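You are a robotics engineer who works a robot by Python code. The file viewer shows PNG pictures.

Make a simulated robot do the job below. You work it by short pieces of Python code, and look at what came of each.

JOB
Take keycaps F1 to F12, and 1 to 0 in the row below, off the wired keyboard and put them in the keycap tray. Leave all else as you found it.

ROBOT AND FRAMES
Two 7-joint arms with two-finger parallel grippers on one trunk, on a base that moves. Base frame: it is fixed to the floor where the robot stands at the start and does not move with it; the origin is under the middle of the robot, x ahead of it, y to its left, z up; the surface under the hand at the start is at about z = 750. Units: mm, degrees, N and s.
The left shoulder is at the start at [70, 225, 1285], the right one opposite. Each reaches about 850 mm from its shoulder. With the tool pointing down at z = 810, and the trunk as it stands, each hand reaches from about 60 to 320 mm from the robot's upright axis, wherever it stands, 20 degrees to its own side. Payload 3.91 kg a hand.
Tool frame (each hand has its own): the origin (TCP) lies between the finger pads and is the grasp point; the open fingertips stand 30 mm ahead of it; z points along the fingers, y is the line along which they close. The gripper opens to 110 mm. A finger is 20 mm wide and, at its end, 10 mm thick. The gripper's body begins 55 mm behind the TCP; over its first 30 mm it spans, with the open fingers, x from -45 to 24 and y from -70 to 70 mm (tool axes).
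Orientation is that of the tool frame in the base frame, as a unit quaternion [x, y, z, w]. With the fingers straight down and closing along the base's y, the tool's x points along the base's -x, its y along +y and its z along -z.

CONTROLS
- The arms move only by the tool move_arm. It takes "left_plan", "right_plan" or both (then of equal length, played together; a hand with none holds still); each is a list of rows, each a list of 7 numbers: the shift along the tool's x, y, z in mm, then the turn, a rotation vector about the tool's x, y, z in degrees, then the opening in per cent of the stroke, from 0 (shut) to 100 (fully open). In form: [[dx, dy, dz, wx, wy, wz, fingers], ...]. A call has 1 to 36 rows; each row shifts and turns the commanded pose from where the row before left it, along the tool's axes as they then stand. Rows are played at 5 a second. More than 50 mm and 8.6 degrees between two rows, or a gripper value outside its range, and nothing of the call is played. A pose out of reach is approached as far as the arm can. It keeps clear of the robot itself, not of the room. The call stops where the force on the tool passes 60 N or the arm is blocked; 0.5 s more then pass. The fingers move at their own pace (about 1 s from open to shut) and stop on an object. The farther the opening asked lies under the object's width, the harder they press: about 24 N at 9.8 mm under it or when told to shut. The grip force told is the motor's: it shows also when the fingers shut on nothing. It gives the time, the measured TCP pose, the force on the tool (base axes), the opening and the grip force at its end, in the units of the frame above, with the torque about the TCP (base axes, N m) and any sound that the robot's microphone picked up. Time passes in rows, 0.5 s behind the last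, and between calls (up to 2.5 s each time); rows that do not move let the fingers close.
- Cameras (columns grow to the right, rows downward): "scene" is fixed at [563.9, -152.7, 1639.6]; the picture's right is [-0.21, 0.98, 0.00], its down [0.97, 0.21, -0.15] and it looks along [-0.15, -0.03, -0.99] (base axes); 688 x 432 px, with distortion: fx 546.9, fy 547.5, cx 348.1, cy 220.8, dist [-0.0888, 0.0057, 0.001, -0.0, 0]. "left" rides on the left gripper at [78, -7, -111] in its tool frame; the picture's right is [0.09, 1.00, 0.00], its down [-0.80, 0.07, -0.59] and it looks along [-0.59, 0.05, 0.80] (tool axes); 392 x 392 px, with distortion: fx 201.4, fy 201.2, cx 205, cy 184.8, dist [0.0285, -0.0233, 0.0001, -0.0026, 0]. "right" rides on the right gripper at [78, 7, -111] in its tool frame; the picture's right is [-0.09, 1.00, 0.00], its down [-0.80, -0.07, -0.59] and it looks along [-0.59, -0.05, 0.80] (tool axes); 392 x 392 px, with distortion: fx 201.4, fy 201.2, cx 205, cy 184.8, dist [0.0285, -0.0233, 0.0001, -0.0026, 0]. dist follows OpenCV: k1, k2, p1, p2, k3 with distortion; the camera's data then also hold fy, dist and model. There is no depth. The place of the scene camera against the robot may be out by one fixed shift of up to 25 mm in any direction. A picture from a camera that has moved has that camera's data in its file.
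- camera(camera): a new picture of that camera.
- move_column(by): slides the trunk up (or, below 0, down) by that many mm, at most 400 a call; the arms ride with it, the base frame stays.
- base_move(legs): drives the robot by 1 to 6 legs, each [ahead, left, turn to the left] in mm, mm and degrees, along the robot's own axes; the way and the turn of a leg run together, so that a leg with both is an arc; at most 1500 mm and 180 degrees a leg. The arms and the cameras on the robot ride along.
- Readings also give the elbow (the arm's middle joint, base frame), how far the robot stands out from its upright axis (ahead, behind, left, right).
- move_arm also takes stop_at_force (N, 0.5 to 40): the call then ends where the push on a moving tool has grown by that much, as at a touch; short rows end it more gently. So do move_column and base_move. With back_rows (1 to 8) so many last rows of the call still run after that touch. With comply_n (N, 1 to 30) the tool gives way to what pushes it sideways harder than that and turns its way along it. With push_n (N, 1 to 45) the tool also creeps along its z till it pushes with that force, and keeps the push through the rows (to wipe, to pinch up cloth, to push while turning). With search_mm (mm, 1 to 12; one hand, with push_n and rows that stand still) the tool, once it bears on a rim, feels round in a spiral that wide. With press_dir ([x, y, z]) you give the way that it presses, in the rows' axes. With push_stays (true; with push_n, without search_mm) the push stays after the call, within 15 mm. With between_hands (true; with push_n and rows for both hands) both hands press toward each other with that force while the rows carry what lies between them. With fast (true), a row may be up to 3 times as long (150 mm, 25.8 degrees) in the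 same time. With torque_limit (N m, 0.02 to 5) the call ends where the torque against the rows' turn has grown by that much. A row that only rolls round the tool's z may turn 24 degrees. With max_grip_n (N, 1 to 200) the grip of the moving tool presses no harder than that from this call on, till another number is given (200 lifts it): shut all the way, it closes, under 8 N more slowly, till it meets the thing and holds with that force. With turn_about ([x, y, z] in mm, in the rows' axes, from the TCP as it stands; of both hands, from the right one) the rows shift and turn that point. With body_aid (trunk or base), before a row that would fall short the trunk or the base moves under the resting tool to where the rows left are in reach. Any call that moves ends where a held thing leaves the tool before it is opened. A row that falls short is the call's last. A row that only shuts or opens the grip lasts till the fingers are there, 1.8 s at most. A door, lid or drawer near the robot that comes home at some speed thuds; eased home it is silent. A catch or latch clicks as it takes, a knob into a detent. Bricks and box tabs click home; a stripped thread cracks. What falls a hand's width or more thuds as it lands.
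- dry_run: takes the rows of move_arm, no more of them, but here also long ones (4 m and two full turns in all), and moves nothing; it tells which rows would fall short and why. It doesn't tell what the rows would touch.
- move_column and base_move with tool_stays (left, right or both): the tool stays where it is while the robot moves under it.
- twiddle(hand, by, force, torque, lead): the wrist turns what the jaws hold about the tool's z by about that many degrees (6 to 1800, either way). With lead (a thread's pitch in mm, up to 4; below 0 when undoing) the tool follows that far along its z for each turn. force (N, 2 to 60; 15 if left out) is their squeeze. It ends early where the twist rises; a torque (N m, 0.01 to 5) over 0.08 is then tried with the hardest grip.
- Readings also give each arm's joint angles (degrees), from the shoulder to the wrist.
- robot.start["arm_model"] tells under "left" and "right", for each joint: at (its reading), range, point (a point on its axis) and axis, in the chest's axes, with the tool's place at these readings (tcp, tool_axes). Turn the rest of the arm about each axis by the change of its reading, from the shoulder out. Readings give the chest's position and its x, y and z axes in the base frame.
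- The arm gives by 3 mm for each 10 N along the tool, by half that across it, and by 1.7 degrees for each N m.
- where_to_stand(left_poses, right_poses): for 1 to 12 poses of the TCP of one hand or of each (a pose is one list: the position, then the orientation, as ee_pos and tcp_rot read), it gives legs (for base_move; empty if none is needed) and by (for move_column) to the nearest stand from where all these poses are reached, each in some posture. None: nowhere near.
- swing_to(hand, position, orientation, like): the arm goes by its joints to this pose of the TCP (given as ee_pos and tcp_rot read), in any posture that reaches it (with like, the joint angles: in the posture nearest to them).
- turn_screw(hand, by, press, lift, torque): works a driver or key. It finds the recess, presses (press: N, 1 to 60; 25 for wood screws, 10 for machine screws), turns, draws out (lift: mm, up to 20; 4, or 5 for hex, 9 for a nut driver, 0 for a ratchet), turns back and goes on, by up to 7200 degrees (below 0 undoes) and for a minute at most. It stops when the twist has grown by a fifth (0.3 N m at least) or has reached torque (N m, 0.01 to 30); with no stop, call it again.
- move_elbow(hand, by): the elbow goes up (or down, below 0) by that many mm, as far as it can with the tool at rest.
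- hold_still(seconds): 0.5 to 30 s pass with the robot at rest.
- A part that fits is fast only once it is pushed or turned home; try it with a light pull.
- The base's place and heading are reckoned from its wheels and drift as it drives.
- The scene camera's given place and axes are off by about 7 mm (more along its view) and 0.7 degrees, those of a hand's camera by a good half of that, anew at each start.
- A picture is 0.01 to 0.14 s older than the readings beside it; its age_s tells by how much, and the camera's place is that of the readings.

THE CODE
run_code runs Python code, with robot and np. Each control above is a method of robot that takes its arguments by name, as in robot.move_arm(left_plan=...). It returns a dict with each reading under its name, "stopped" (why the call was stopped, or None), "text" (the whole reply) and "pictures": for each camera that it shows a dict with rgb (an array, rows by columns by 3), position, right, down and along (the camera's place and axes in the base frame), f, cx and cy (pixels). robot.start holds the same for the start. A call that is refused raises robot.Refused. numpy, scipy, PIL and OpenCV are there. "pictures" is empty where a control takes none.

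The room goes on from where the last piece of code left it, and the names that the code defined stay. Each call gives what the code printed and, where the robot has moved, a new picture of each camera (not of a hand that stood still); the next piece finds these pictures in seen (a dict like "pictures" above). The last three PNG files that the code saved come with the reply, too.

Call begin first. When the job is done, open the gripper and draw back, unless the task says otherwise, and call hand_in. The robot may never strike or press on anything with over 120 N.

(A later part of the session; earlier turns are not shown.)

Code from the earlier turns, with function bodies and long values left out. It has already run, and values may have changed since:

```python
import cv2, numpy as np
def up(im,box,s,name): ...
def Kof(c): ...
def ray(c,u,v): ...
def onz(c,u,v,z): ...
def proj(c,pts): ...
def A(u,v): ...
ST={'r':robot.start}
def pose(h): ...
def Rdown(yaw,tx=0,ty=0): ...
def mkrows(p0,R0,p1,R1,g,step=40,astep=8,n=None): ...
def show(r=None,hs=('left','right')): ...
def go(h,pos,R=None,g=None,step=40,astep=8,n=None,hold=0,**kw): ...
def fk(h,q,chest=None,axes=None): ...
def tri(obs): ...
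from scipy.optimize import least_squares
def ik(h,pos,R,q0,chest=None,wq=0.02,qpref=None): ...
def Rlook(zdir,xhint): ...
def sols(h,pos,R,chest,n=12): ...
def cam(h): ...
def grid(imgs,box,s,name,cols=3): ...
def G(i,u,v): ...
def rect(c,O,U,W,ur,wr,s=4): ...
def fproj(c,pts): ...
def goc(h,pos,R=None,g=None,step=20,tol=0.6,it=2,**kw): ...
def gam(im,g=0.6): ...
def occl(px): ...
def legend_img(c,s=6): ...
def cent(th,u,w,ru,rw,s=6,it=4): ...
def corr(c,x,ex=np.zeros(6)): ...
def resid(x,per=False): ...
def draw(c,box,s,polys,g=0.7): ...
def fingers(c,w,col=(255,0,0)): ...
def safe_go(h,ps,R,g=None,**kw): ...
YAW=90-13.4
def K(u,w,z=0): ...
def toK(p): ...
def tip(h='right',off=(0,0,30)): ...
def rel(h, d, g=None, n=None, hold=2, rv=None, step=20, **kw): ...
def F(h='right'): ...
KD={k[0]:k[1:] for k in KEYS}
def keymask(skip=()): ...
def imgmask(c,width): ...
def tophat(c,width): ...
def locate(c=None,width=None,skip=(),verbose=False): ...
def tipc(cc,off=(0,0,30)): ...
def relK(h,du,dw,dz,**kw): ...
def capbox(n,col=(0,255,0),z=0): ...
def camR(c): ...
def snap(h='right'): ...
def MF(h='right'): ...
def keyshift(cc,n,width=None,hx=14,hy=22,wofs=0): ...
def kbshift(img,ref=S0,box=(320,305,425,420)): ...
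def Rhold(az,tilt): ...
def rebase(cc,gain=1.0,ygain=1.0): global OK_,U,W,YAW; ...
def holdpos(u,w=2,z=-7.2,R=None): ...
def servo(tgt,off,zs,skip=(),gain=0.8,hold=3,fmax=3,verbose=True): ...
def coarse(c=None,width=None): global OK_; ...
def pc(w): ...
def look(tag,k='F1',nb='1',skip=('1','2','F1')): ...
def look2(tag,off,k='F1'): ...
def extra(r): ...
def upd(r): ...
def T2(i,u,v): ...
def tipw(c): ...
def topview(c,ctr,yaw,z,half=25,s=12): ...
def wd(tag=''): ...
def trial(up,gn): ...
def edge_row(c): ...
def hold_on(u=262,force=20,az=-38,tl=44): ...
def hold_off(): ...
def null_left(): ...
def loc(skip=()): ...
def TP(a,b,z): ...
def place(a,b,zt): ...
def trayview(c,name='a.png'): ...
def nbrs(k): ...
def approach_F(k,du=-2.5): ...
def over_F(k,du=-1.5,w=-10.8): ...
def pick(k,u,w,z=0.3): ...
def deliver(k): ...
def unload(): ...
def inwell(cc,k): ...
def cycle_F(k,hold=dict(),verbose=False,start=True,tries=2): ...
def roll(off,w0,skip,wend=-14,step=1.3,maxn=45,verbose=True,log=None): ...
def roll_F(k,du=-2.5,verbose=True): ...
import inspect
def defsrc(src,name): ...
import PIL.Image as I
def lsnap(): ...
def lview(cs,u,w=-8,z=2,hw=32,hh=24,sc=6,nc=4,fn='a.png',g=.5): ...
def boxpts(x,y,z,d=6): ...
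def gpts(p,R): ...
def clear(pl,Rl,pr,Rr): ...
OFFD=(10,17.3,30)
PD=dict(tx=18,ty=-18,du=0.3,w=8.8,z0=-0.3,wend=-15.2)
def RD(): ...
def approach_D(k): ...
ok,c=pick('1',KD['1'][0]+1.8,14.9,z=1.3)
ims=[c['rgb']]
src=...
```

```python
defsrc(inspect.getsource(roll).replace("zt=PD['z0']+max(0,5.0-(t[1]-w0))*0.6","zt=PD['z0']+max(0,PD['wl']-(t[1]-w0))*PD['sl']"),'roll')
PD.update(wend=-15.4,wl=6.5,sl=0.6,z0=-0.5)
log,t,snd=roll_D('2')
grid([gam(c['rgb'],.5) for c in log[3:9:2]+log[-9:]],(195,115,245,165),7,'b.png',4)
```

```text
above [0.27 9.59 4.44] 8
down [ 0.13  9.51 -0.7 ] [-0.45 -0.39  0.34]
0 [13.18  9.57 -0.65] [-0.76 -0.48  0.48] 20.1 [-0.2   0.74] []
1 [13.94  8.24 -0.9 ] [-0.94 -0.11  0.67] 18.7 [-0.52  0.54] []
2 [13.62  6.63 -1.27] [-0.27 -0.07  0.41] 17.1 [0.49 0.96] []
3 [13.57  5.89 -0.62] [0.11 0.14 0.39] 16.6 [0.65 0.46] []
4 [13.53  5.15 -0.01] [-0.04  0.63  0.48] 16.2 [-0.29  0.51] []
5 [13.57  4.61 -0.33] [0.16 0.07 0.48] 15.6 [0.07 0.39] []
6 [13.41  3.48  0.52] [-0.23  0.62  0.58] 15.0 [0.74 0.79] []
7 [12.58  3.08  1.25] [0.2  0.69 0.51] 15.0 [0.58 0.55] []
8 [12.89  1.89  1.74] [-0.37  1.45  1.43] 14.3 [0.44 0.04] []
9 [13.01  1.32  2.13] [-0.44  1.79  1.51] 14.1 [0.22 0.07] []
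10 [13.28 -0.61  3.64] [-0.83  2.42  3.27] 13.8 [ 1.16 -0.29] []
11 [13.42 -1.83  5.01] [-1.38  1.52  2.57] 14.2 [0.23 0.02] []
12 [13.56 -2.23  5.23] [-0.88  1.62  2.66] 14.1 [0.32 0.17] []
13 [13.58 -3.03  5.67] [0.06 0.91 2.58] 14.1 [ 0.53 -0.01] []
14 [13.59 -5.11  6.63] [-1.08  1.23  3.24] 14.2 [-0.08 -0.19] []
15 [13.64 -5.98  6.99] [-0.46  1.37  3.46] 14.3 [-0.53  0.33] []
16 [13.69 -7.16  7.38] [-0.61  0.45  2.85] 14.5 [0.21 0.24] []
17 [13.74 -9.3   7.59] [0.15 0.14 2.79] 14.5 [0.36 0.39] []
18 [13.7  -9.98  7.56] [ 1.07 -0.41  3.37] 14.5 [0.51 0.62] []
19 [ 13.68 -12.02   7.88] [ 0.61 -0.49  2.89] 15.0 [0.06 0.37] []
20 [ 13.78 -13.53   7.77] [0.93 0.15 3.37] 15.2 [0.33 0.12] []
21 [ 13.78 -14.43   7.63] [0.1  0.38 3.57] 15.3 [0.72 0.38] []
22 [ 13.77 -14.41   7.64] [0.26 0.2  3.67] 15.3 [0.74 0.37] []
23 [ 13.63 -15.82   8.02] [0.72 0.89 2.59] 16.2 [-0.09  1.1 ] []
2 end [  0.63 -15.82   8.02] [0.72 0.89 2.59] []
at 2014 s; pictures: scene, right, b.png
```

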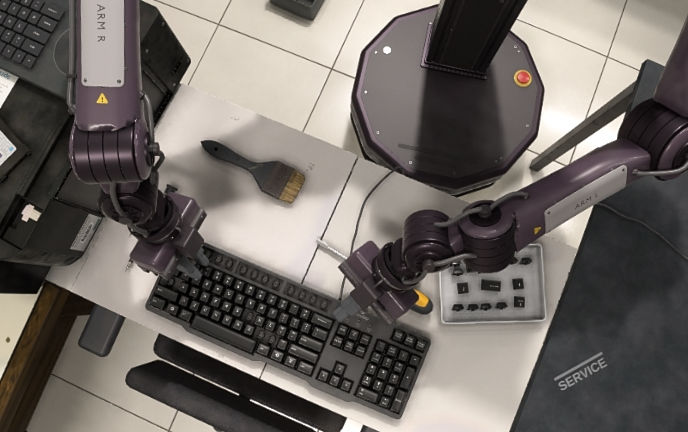

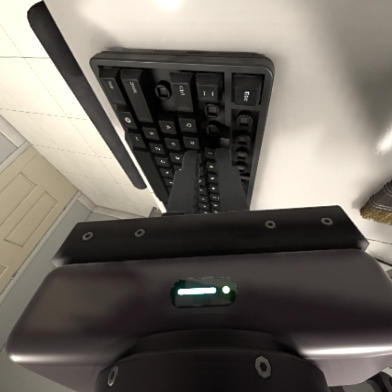

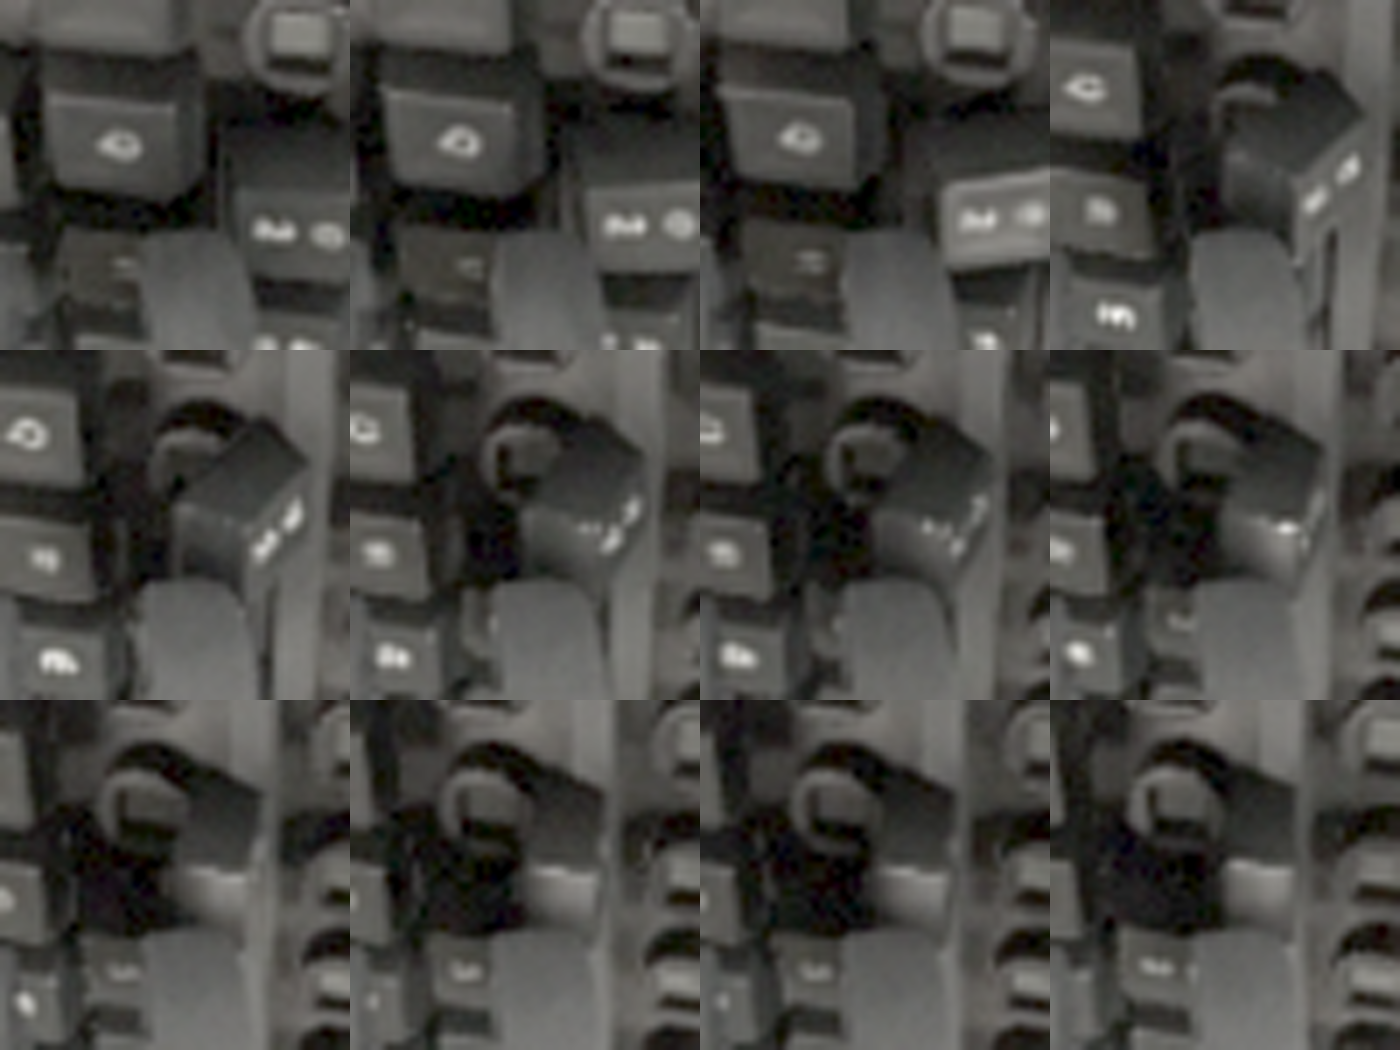

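```python
o=unload_D(); cc=over_D('2')
grid([gam(c['rgb'],.6) for c in o+[cc]],(150,85,270,195),4,'b.png',3); print(inwell(cc,'2'),tipc(cc))
```

```text
False [12.27 14.56 23.96]
at 2020 s; pictures: scene, right, b.png
```

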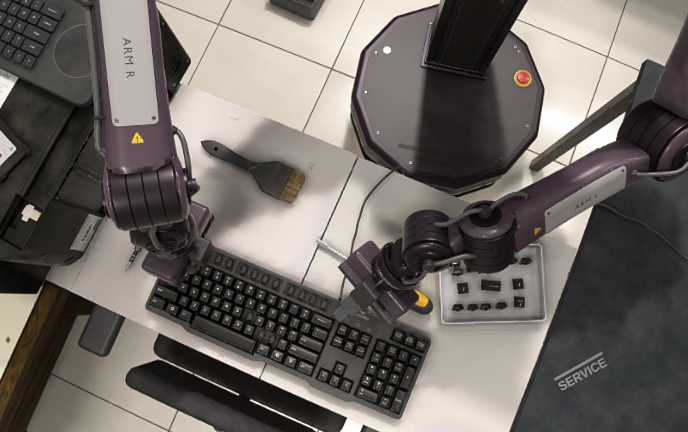

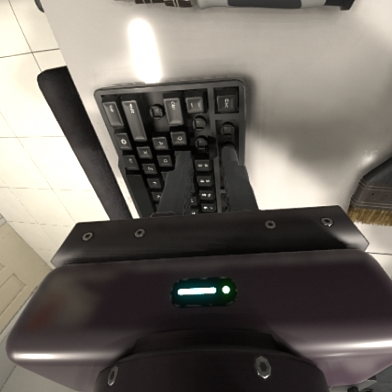

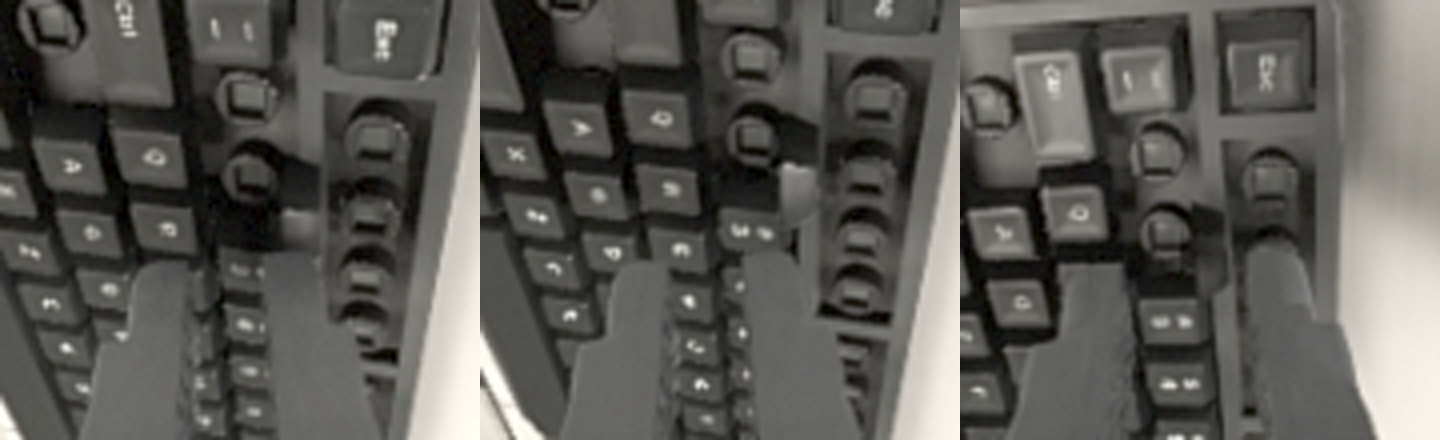

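```python
defsrc(inspect.getsource(stage_D).replace("if not verbose: print('\\n'.join(TRACE))","if not verbose: print('\\n'.join(TRACE if not good else TRACE[:9]+TRACE[-4:]))"),'stage_D')
if finish_D('2'): stage_D('3')
```

```text
2 picked at [-1.22  0.16  0.87] width 10.3 10.3 gf 5.8
placed at 11 -19 w 10.2 F [-0.49  0.87  4.27]
hold [253.77   0.43  -5.77] [ 3.81 -2.59 18.18]
left [ 0.98  0.07 16.81]
above [0.04 9.18 5.45] 11
down [ 1.2   8.01 -1.31] [0.02 0.33 0.55]
   >> ['heard: pop']
lost contact
3 end [1.38 1.26 2.73] [-0.08  0.02  0.3 ] ['heard: pop']
0 [33.16  7.13  0.  ] [ 0.15  0.01 -0.1 ] 18.0 [-0.38  0.12] []
1 [33.37  6.79 -0.36] [-1.64  1.89  0.52] 17.6 [-0.85 -0.33] []
2 [33.43  6.77 -0.48] [-0.43  2.3   0.12] 17.5 [-0.73 -0.38] []
3 [34.06  4.73 -0.52] [-0.12  1.5   1.57] 15.6 [0.1  0.13] ['heard: pop']
4 [33.65  3.75  0.32] [-0.05  2.1   1.44] 15.1 [0.34 0.19] []
5 [33.5   2.99  1.5 ] [-0.06  1.96  1.46] 15.1 [0.56 0.03] []
6 [33.42  1.88  2.21] [-0.22  0.31 -0.26] 14.6 [ 0.26 -0.47] []
7 [33.43  1.26  2.73] [-0.08  0.02  0.3 ] 14.4 [-0.19 -0.47] []
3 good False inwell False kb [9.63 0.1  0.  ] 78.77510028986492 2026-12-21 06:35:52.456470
at 2085 s; pictures: scene, right, a.png, b.png
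```

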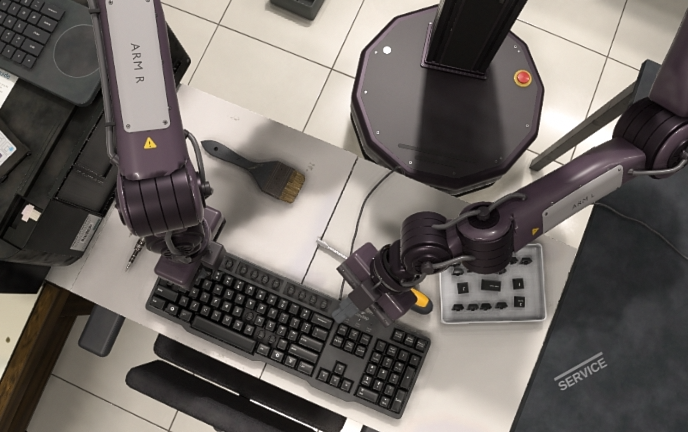

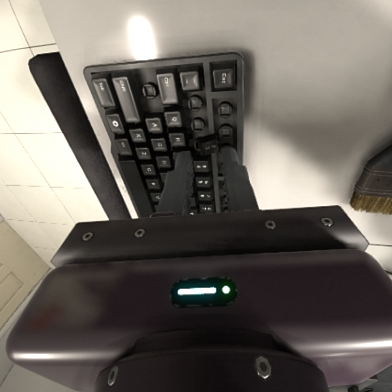

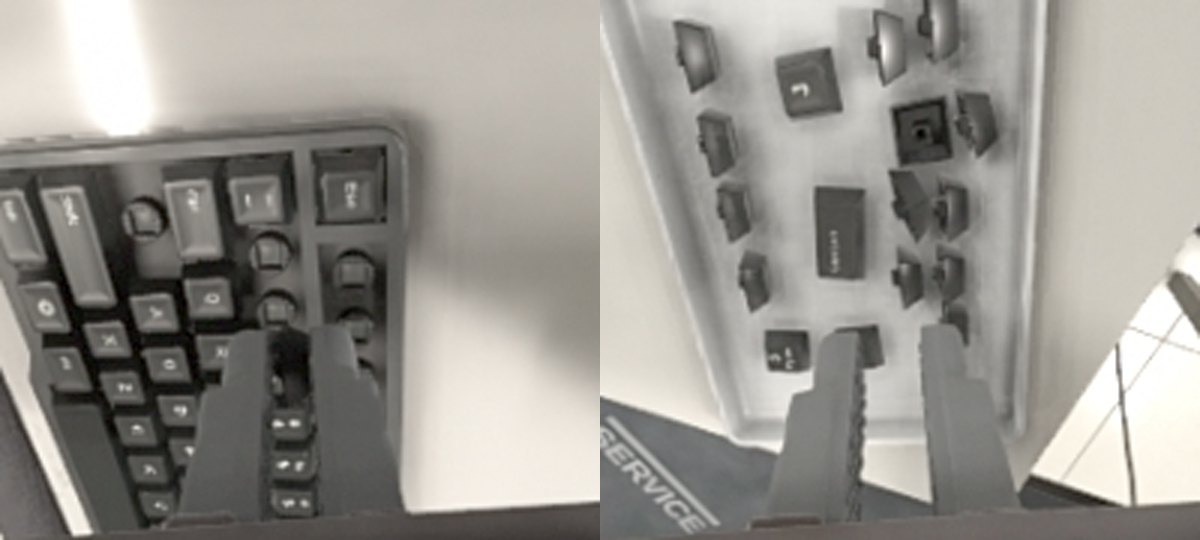

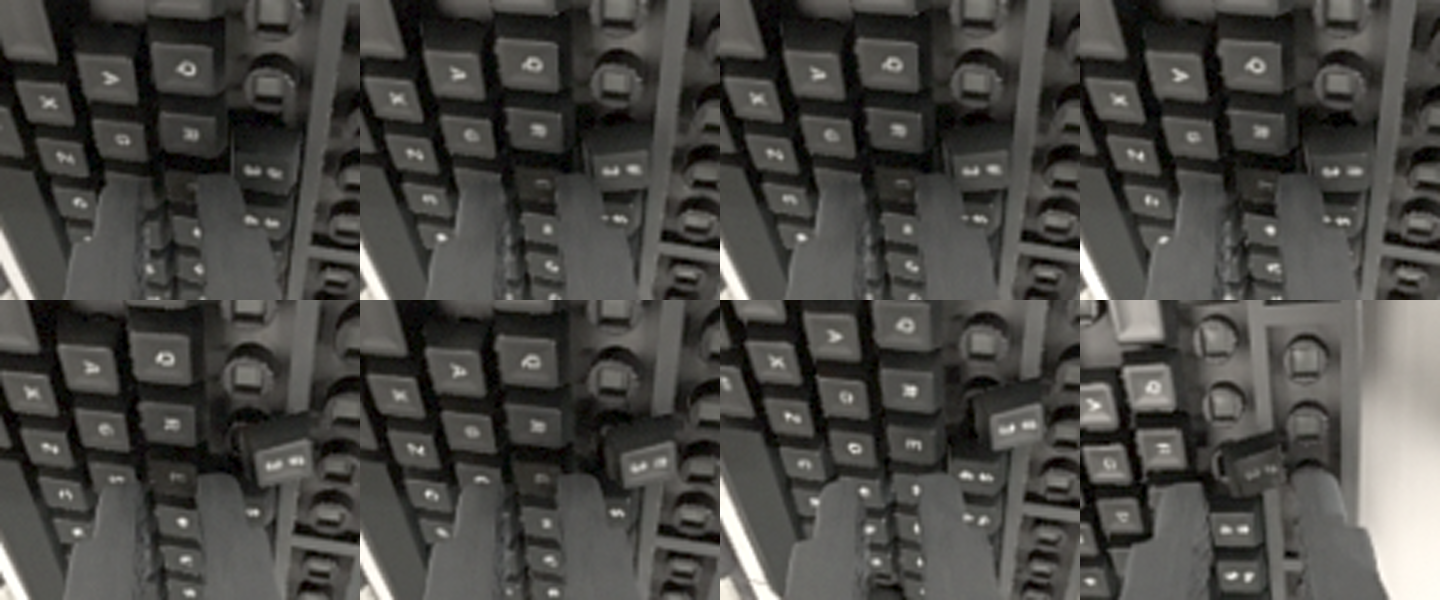

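```python
defsrc(inspect.getsource(deliver).replace('19.5 if hi','22.5 if hi'),'deliver')
V=[loc(('3',))]
R1=Rdown(YAW,0,0); go('right',K(52,18,30)-R1.apply([0,0,30]),R1,pc(40),hold=2); V.append(loc(('3',)))
R1=Rdown(YAW,0,-22); go('right',K(40,18,28)-R1.apply([0,0,30]),R1,pc(40),hold=2); V.append(loc(('3',)))
R1=Rdown(YAW,22,0); go('right',K(48,18,34)-R1.apply([0,0,30]),R1,pc(40),hold=2); V.append(loc(('3',)))
def crops(V,P,hw=32,sc=7,fn='a.png',nc=4,g=.5,marks=None):
    ims=[];org=[]
    for c in V:
        x,y=np.round(fproj(c,K(*P)[None])[0]).astype(int); org.append((x-hw,y-hw))
        im=cv2.resize(gam(c['rgb'],g)[y-hw:y+hw,x-hw:x+hw],None,fx=sc,fy=sc,interpolation=cv2.INTER_CUBIC).copy()
        if marks is not None:
            for seg in marks:
                q=(fproj(c,np.array([K(*p) for p in seg]))-[x-hw,y-hw]+0.5)*sc-0.5
                cv2.polylines(im,[np.round(q).astype(np.int32)],False,(255,60,0),1,cv2.LINE_AA)
        ims.append(im)
    while len(ims)%nc: ims.append(0*ims[0])
    I.fromarray(np.vstack([np.hstack(ims[i:i+nc]) for i in range(0,len(ims),nc)])).save(fn); return org
org=crops(V,(31,18,0),sc=10,nc=2); print(org,[(c['n'],c['ex'][:3]) for c in V])
```

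```text
[(np.int64(174), np.int64(116)), (np.int64(173), np.int64(90)), (np.int64(174), np.int64(97)), (np.int64(186), np.int64(95))] [(12, array([-0.29, -0.25, -0.54])), (17, array([-0.03,  0.04, -0.93])), (15, array([ 0.12, -0.67, -0.05])), (18, array([-0.21,  0.63, -0.03]))]
at 2089 s; pictures: scene, right, a.png
```

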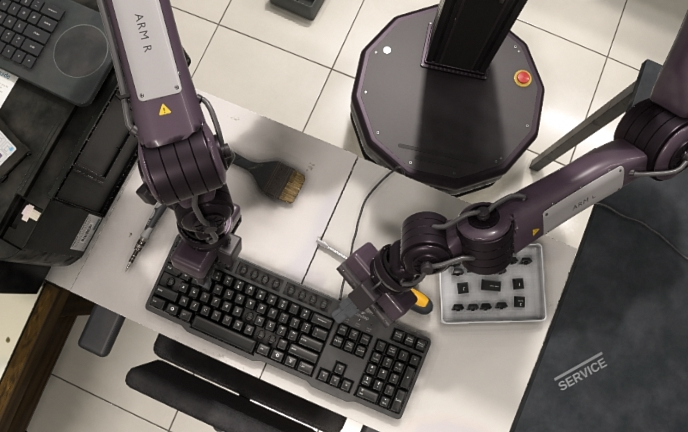

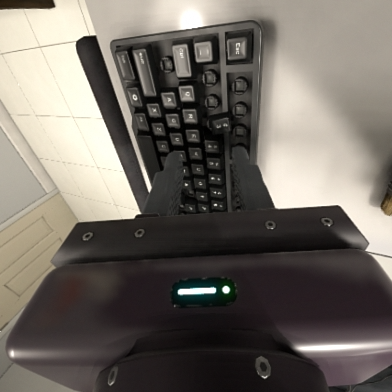

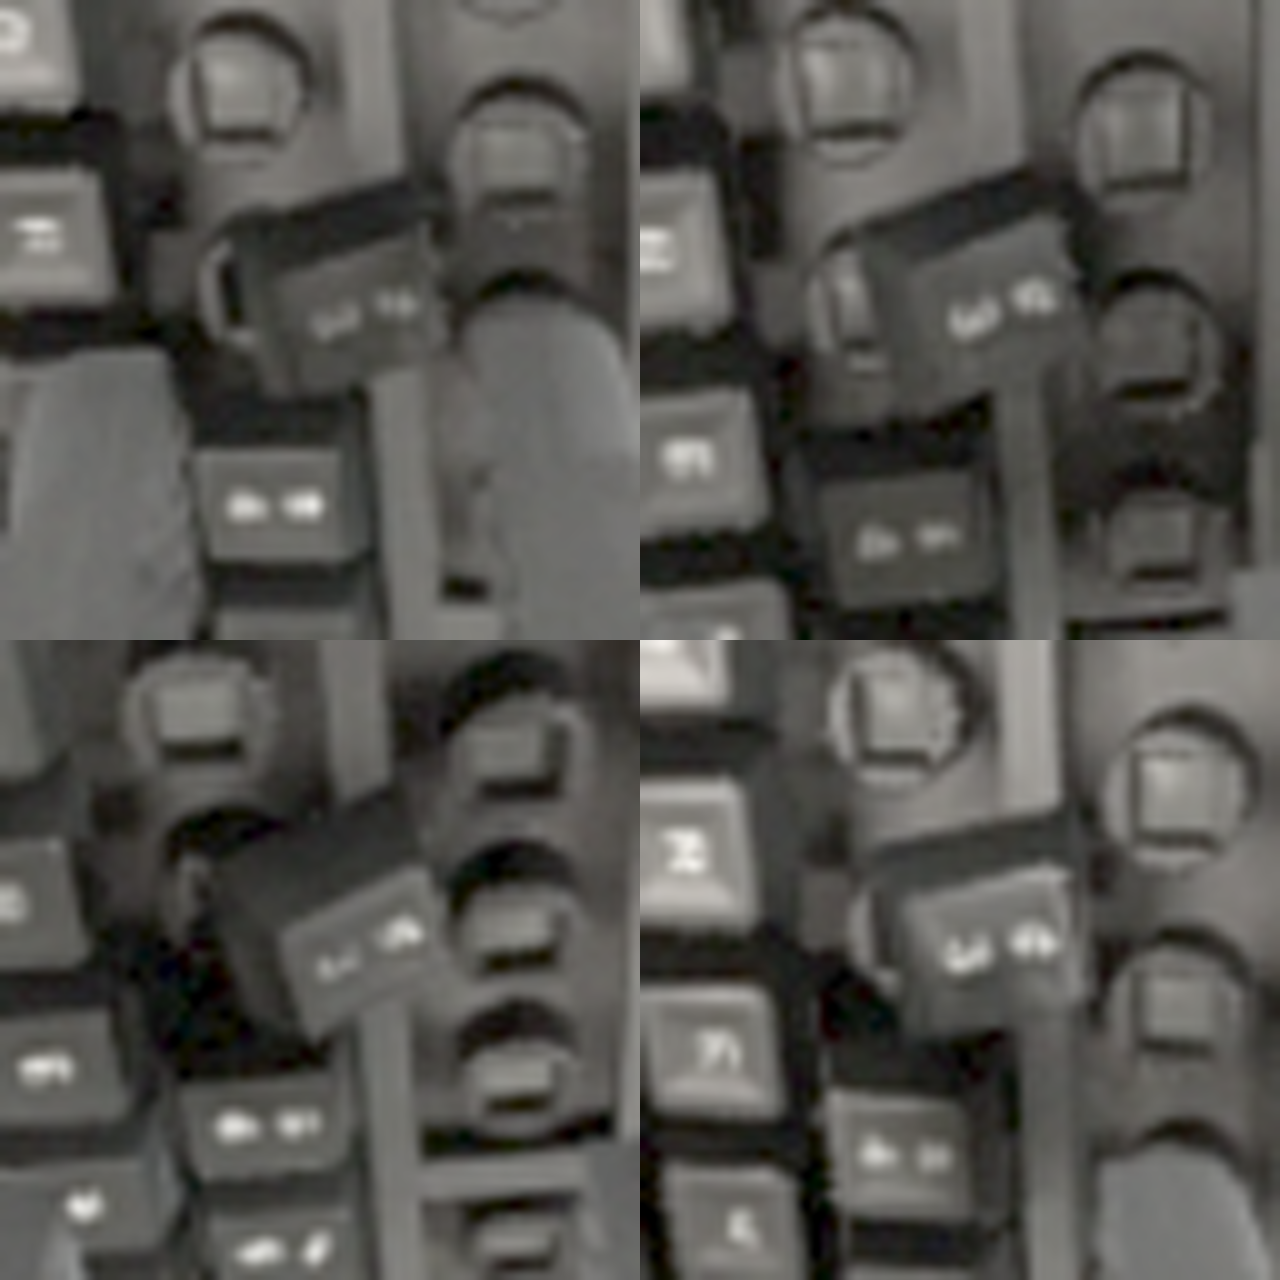

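```python
def tri(obs,V,org,sc=10,nc=2,hw=32):
    def f(P):
        r=[]
        for i,(x,y) in obs.items():
            q=np.array([(x-(i%nc)*2*hw*sc+.5)/sc-.5+org[i][0],(y-(i//nc)*2*hw*sc+.5)/sc-.5+org[i][1]])
            r+=list(fproj(V[i],K(*P)[None])[0]-q)
        return r
    s=least_squares(f,[31,18,0]); return s.x.round(1),np.abs(s.fun).max().round(2)
for n,o in dict(FL={0:(272,287),1:(905,268),2:(278,935),3:(908,897)},RL={0:(422,222),1:(1055,208),2:(422,865),3:(1065,868)},
  FR={0:(297,398),1:(928,415),2:(308,1040),3:(930,1030)},RR={0:(445,350),2:(447,975),3:(1085,995)},
  bFL={0:(238,228),1:(860,235),2:(205,862),3:(868,855)},bRL={0:(412,173),1:(1035,167),2:(393,785),3:(1065,803)},
  k4FL={0:(195,452),1:(818,485),2:(182,1075),3:(828,1092)},k4RL={0:(337,450),1:(968,470),2:(340,1068),3:(965,1100)},
  plunger2={0:(235,85),1:(845,80),2:(197,712),3:(893,708)}).items(): print(n,tri(o,V,org))
```

```text
FL (array([24.6, 21.5,  3.6]), np.float64(0.9))
RL (array([22.4,  8.8, -1.1]), np.float64(0.8))
FR (array([37.1, 20.7,  2.9]), np.float64(0.91))
RR (array([33.9,  7.1, -0.3]), np.float64(0.39))
bFL (array([23.1, 26.6, -3.6]), np.float64(1.0))
bRL (array([20. , 10.5, -8. ]), np.float64(0.52))
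k4FL (array([45. , 32.6, -1.2]), np.float64(0.45))
k4RL (array([44.2, 18.2,  0.2]), np.float64(0.66))
plunger2 (array([11.7, 25.9, -8.3]), np.float64(0.39))
at 2089 s; pictures: none, as the robot has not moved
```

```python
R=RD(); sk=('3',)
go('right',K(29.5,29,22)-R.apply(OFFD),R,pc(14),step=15,hold=1)
cc,t=servo((29.5,29),OFFD,(14,9,4,1,-0.3),skip=sk,gain=0.6,hold=1,verbose=False); print(t)
log=[cc]
for i in range(9):
    r=relK('right',0,-0.9,np.clip(0.6*(-0.3-t[2]),-.6,.6),hold=2); cc=loc(sk); t=tipc(cc,OFFD); log.append(cc); print(t,MF(),extra(r))
    if np.linalg.norm(MF())>1.6: break
crops(log[-8:],(29,15,0),hw=26,sc=7)
```

```text
[29.62 29.42  0.32]
[28.95 28.15 -0.36] [ 0.04 -0.3  -0.14] []
[29.43 27.07 -0.54] [ 0.09 -0.03 -0.04] []
[29.55 26.33 -0.36] [-0.36  0.01  0.2 ] []
[30.34 25.14  0.35] [-0.11  0.33 -0.01] []
[30.39 24.55 -0.46] [ 0.16 -0.4  -0.28] []
[30.53 24.21 -0.59] [-0.04  1.21  0.32] []
[29.61 23.65 -0.1 ] [0.28 1.23 1.12] []
at 2099 s; pictures: scene, right, a.png
```

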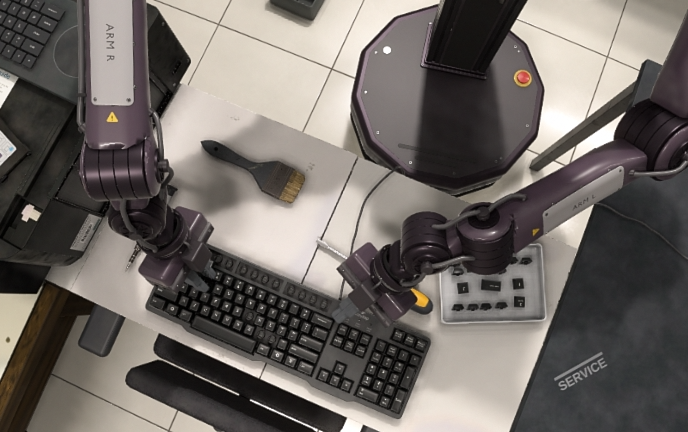

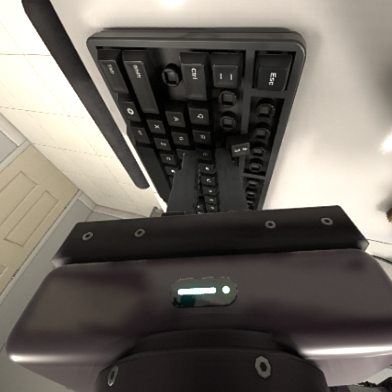

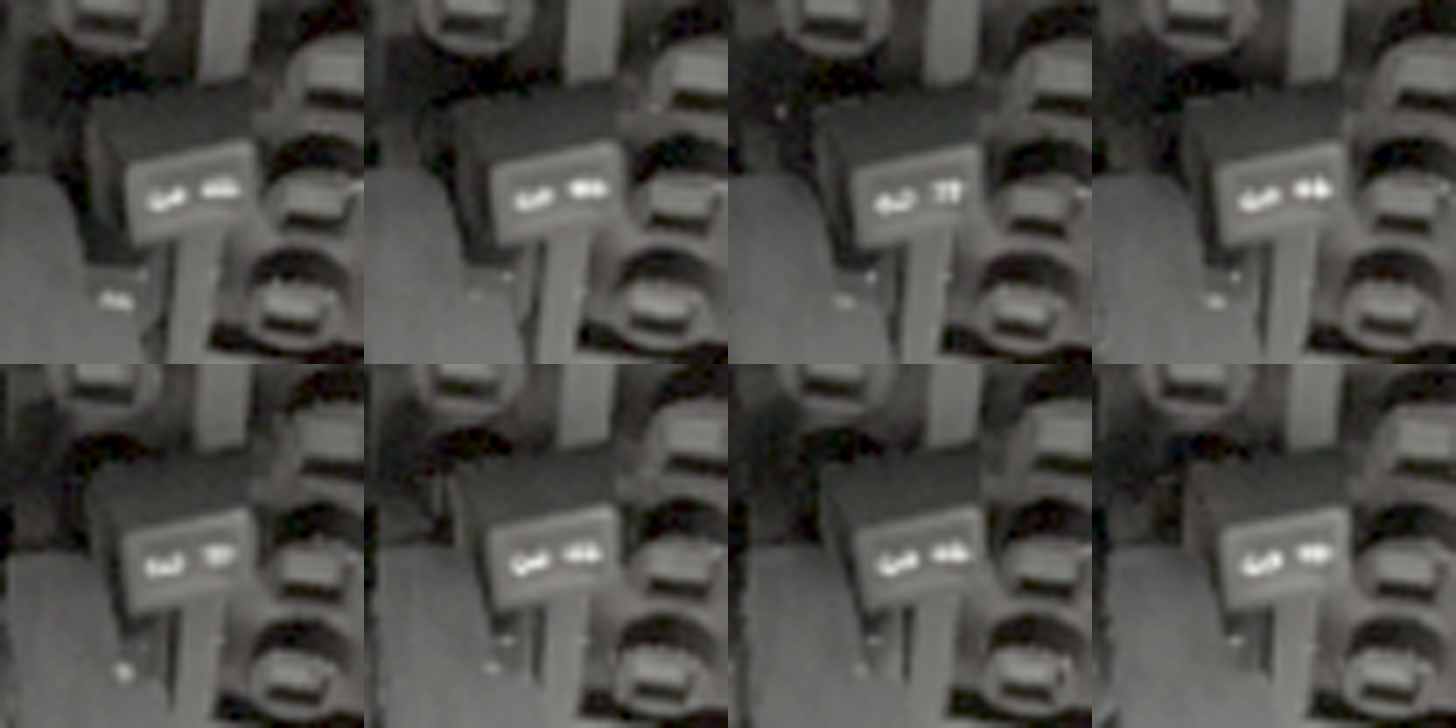

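```python
log=[]
def groll(n,PV,ns=2.0,st=1.1,sk=()):
    cc=loc(sk); t=tipc(cc,OFFD); lost=0
    for i in range(n):
        f=MF(); pv=t[1:]-PV; e=pv/np.linalg.norm(pv); tg=np.array([-e[1],e[0]]); nn=f[1:]@e
        d=st*(0.6 if nn<0.8 else 1)*tg+np.clip(0.3*(nn-ns),-0.8,0.8)*e
        r=relK('right',0,d[0],d[1],hold=2); cc=loc(sk); t=tipc(cc,OFFD); log.append(cc); print(t,MF(),round(np.linalg.norm(t[1:]-PV),1),extra(r))
        if np.linalg.norm(MF())>6: break
groll(8,np.array([12,-7.]),sk=sk)
crops(log[-8:],(29,13,0),hw=26,sc=7)
```

```text
[30.08 22.7   0.71] [0.24 1.89 1.1 ] 13.2 []
[30.05 22.77  0.73] [0.4  1.98 1.01] 13.3 []
[28.88 20.4   1.06] [-0.02  0.25  0.17] 11.6 []
[29.39 19.91  2.21] [-0.    0.04 -0.31] 12.1 []
[29.7  19.26  2.8 ] [ 0.18 -0.15 -0.13] 12.2 []
[29.91 18.65  2.45] [0.07 0.3  0.12] 11.6 []
[29.22 17.35  2.09] [ 0.02  0.18 -0.26] 10.5 []
[29.88 15.98  1.91] [-0.38 -0.21  0.04] 9.8 []
at 2105 s; pictures: scene, right, a.png
```

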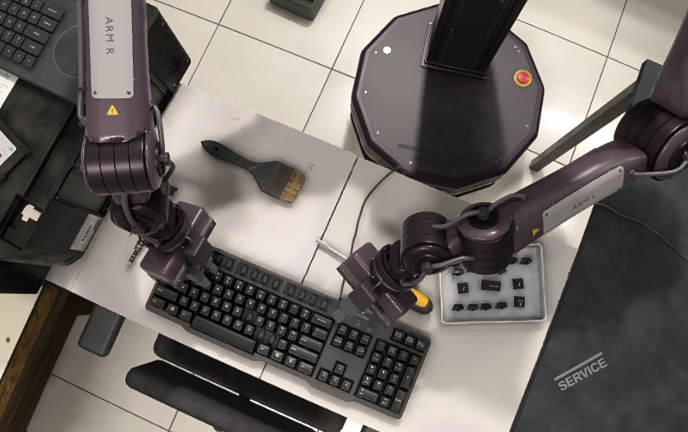

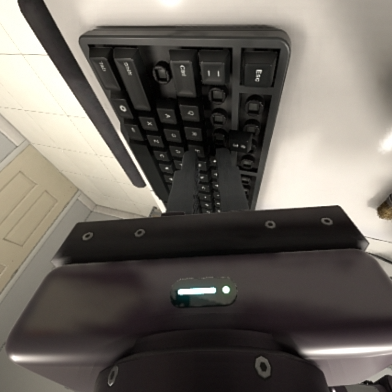

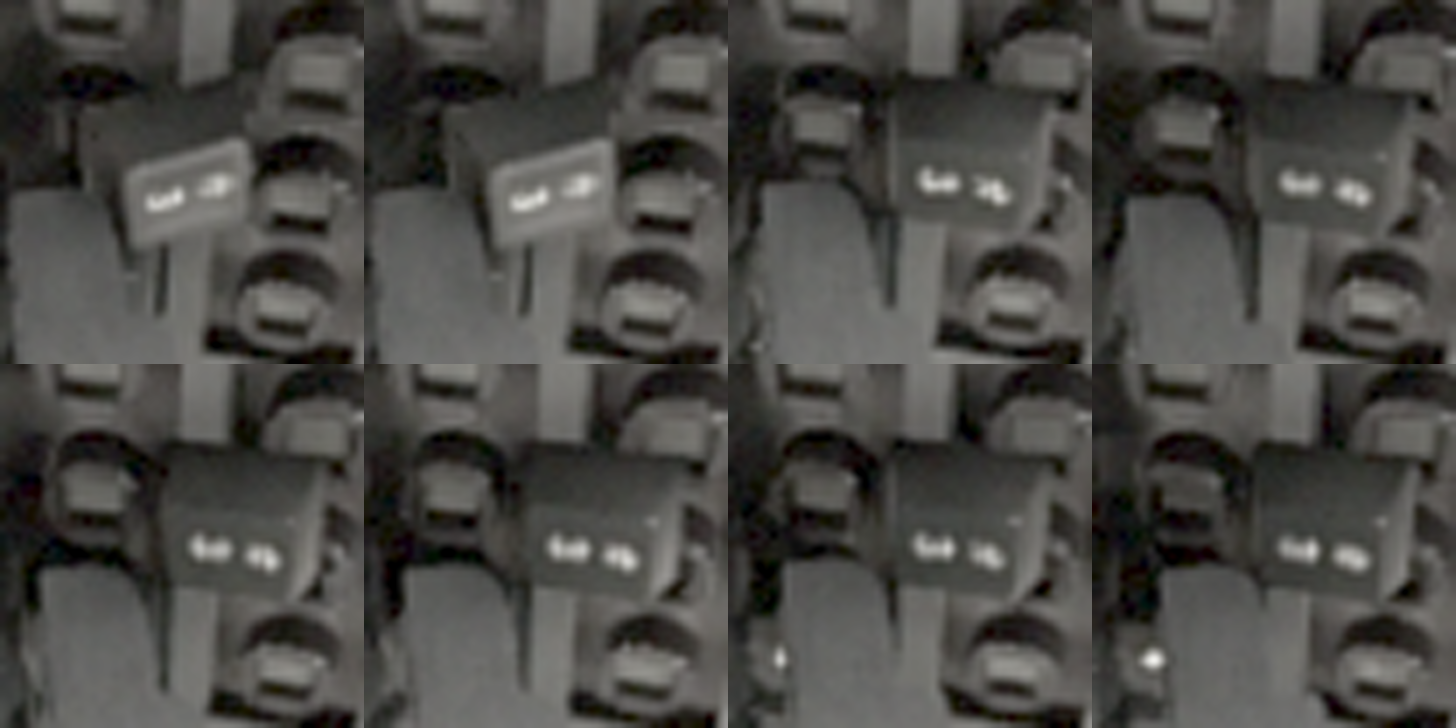

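```python
relK('right',0,1.5,1,hold=0); relK('right',0,0,22,n=5,hold=0)
def views(u,w):
    V=[]
    for (tx,ty,du,z) in ((0,-22,10,28),(0,0,22,30),(22,0,18,34),(-14,0,18,34)):
        R1=Rdown(YAW,tx,ty); go('right',K(u+du,w,z)-R1.apply([0,0,30]),R1,pc(40),hold=2); V.append(loc(('3',)))
    return V
V=views(30,9); org=crops(V,(30,9,0),sc=10,nc=2); print(org,[(c['n'],c['ex'][:3]) for c in V])
```

```text
[(np.int64(172), np.int64(97)), (np.int64(173), np.int64(91)), (np.int64(186), np.int64(91)), (np.int64(163), np.int64(91))] [(13, array([-0.3 , -1.  , -0.41])), (16, array([0.45, 1.06, 0.63])), (16, array([-0.27, -0.16,  0.07])), (15, array([ 0.31,  0.02, -0.22]))]
at 2113 s; pictures: scene, right, a.png
```

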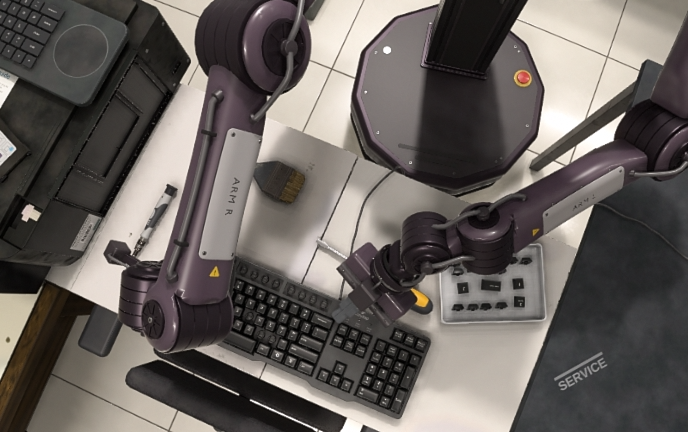

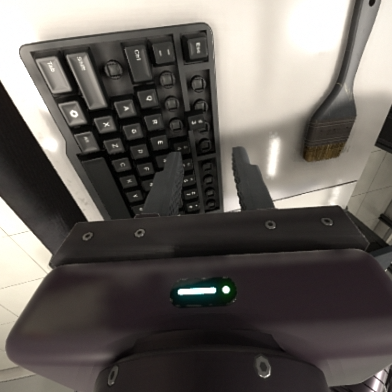

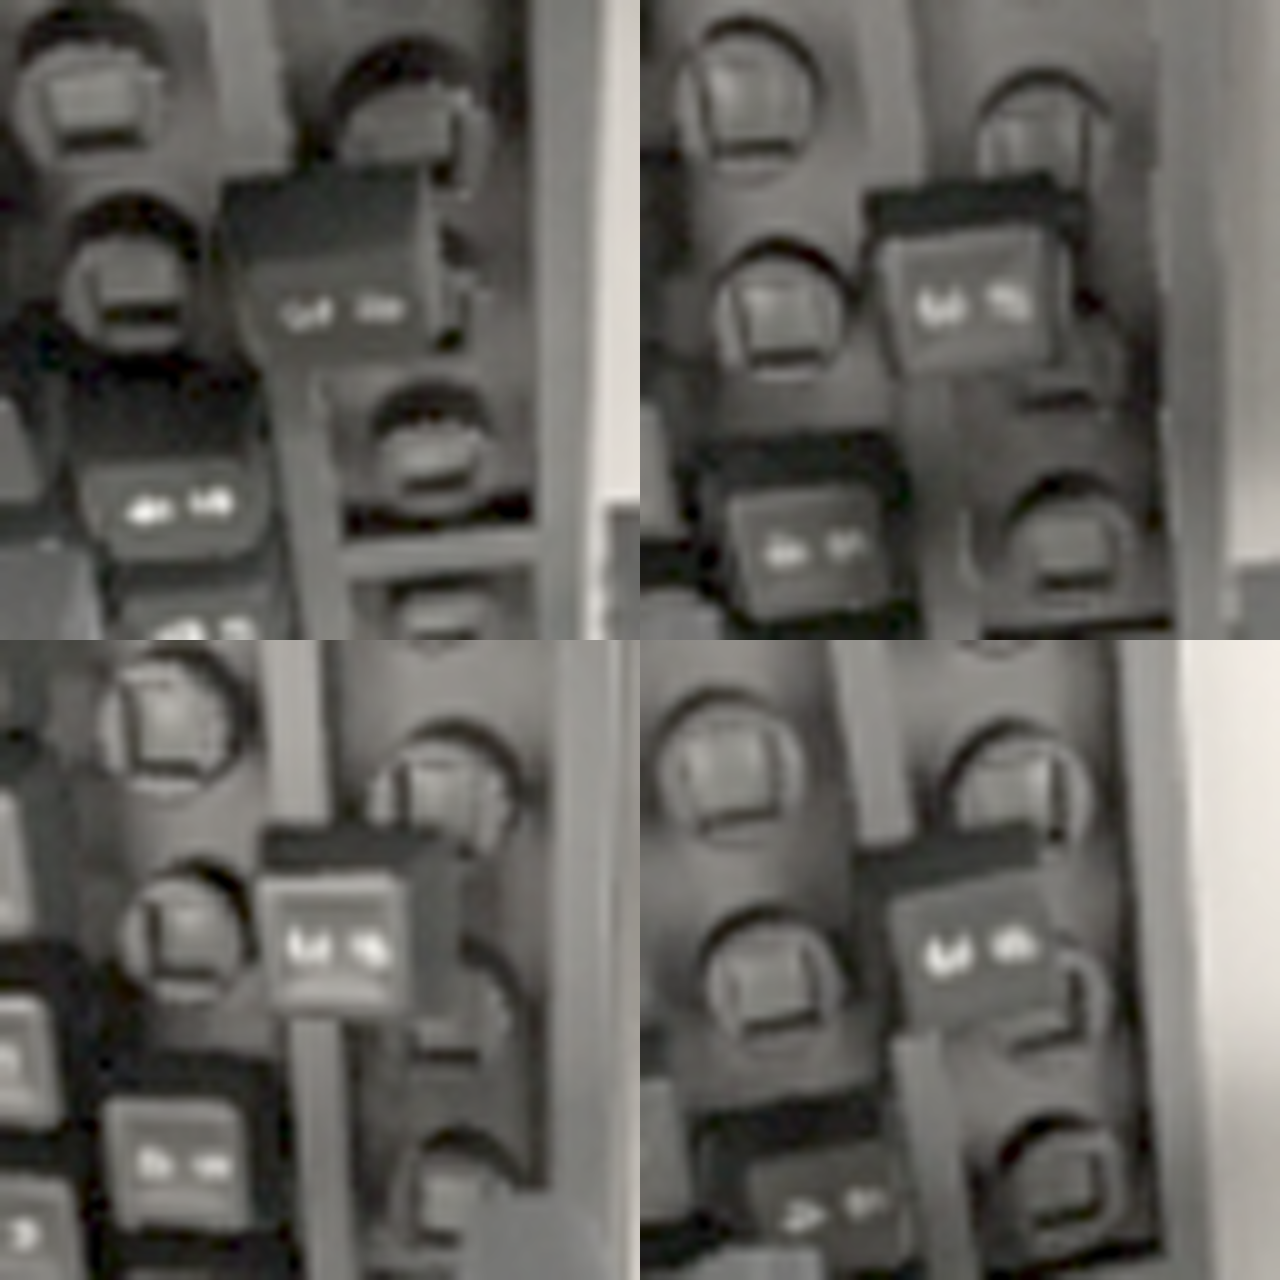

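```python
for n,o in dict(FL={0:(243,265),1:(884,238),2:(263,877),3:(890,900)},RL={0:(410,245),1:(1038,225),2:(402,872),3:(1040,868)},
  FR={0:(262,375),1:(902,376),2:(272,1018),3:(918,1030)},RR={0:(425,358),1:(1052,360),2:(408,1012)},
  bFL={0:(217,185),1:(863,192),2:(258,828),3:(853,852)},bRL={0:(428,165),1:(1055,172),2:(455,828),3:(1042,822)},
  k4FL={0:(78,460),1:(725,492),2:(103,1102),3:(745,1162)},k4RL={0:(238,458),1:(875,482),2:(240,1100),3:(895,1135)},
  pl3={0:(132,283),1:(780,315),2:(188,930),3:(770,982)},pl2={0:(92,105),1:(748,97),2:(163,722),3:(728,770)},
  ridgeF={1:(897,378),2:(292,1020),3:(893,1040)}).items(): print(n,tri(o,V,org))
print(ST['r']['right_joint angles'] if 'right_joint angles' in ST['r'] else [k for k in ST['r'] if 'joint' in k])
R1=Rdown(YAW,10,0); r=go('right',K(40,9,34)-R1.apply([0,0,30]),R1,pc(24),astep=4,hold=2)
print([l for l in r['text'].split('\n') if 'right_joint' in l or 'right_elbow' in l])
```

```text
FL (array([22.9, 15. , -0.8]), np.float64(0.47))
RL (array([22.2,  1.6,  0. ]), np.float64(0.55))
FR (array([34.9, 14.8, -0.1]), np.float64(0.58))
RR (array([33.8,  1.1,  1. ]), np.float64(0.27))
bFL (array([20.3, 17. , -7.1]), np.float64(0.24))
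bRL (array([20.6, -0.6, -7.6]), np.float64(0.36))
k4FL (array([44.5, 32.9, -0.8]), np.float64(0.67))
k4RL (array([43.7, 18.3,  0.9]), np.float64(0.74))
pl3 (array([31.1, 26.1, -9. ]), np.float64(0.39))
pl2 (array([11.9, 26. , -8.2]), np.float64(0.37))
ridgeF (array([38.5, 15.9, -8.5]), np.float64(0.48))
[92.4, 15.2, -145.8, 23.9, -83.9, 55.7, 14.7]
['right_joint angles: [101.8, 51.8, -116.7, 79.2, -66.5, 4.1, 39.5]', 'right_elbow: [268.8, -448.5, 1175.3]']
at 2115 s; pictures: scene, right
```

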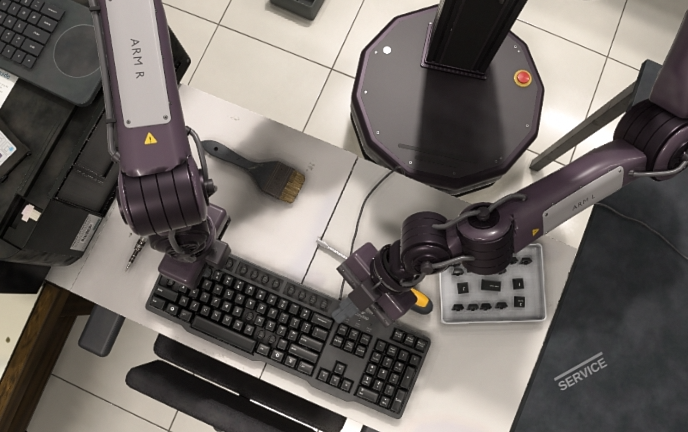

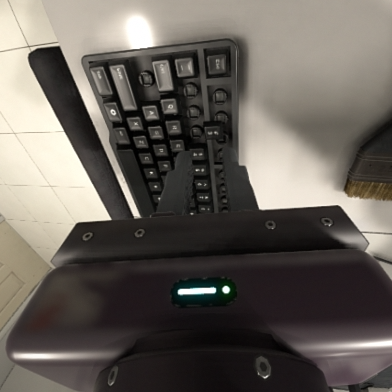

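```python
R1=Rdown(YAW,1,0); sk=('3',)
go('right',K(28.7,8.2,20)-R1.apply([0,0,30]),R1,pc(24),astep=4,hold=2)
cc,t=servo((28.7,8.2),(0,0,30),(12,6,1,-3,-5),skip=sk,gain=0.7,hold=2,verbose=True)
ims=[cc['rgb']]
for i in range(8):
    if MF()[2]>0.9: break
    r=relK('right',0,0,-0.5,hold=3); cc=loc(sk); t=tipc(cc); print(t,MF(),extra(r))
ims.append(cc['rgb'])
grid([gam(i,.6) for i in ims],(150,95,270,195),5,'a.png',2)
```

```text
z 12 [28.54  8.73 11.62] F [-0.34  0.16  0.18] n 11 ex [-0.22  0.58 -0.61]
  z 6 [29.83  8.06  5.95] F [ 0.38 -0.45 -0.19] n 11 ex [ 0.25 -0.01  0.22]
  z 1 [27.79  7.48 -0.14] F [0.35 0.43 0.01] n 12 ex [0.73 0.49 0.29]
  z -3 [28.48  8.81 -2.67] F [ 0.17 -0.23  0.18] n 12 ex [-0.01  0.66 -0.04]
  z -5 [29.38  9.49 -4.7 ] F [-0.1  -0.21  0.28] n 12 ex [-0.47  0.38  0.33]
[29.46  8.75 -5.24] [ 0.04  0.09 -0.09] []
[29.13  8.83 -5.98] [-0.15 -0.15  0.3 ] []
[29.02  8.35 -6.09] [-0.15  0.62  1.19] []
at 2123 s; pictures: scene, right, a.png
```

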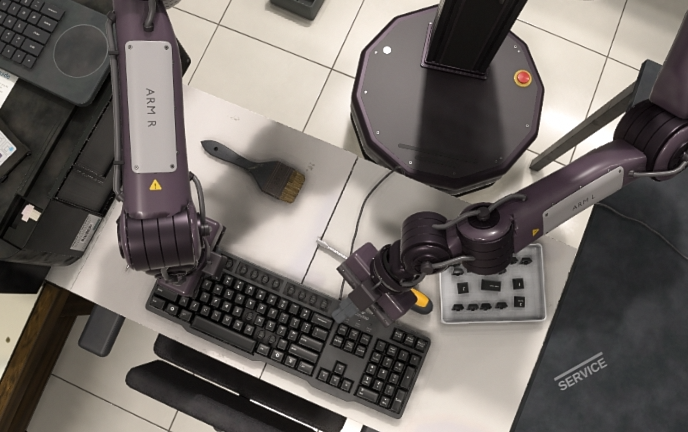

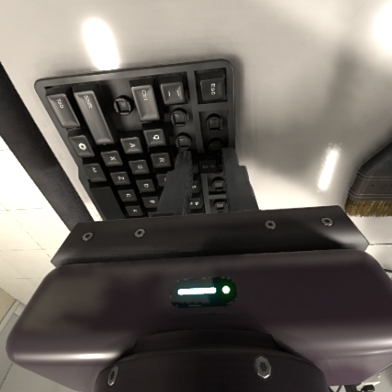

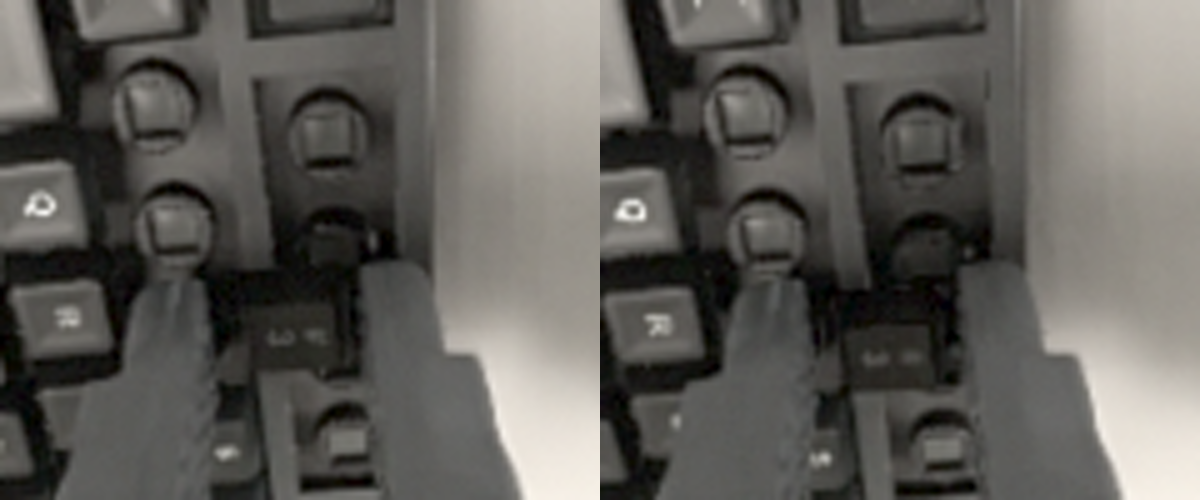

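```python
r=relK('right',0,0,0,g=0,hold=7,max_grip_n=5); ims=[snap()['rgb']]; print(r['right_gripper_width'],r['right_grasp_force'],MF())
r=relK('right',0,0,0,hold=3); print(r['right_gripper_width'],r['right_grasp_force'],MF())
r=relK('right',0,0,5,n=5,hold=2); ims.append(snap()['rgb']); print(r['right_gripper_width'],r['right_grasp_force'],MF())
if r['right_gripper_width']>15:
    r=relK('right',0,0,12,n=4,hold=3); ims.append(snap()['rgb']); print(r['right_gripper_width'],r['right_grasp_force'],MF())
grid([gam(i,.6) for i in ims],(150,95,270,195),4,'a.png',3)
```

```text
17.2 5.7 [-0.03 -0.28  0.73]
17.2 5.4 [0.15 0.09 0.2 ]
17.2 6.0 [-0.33  0.26 -0.14]
17.2 6.1 [ 0.18  0.14 -0.06]
at 2130 s; pictures: scene, right, a.png
```

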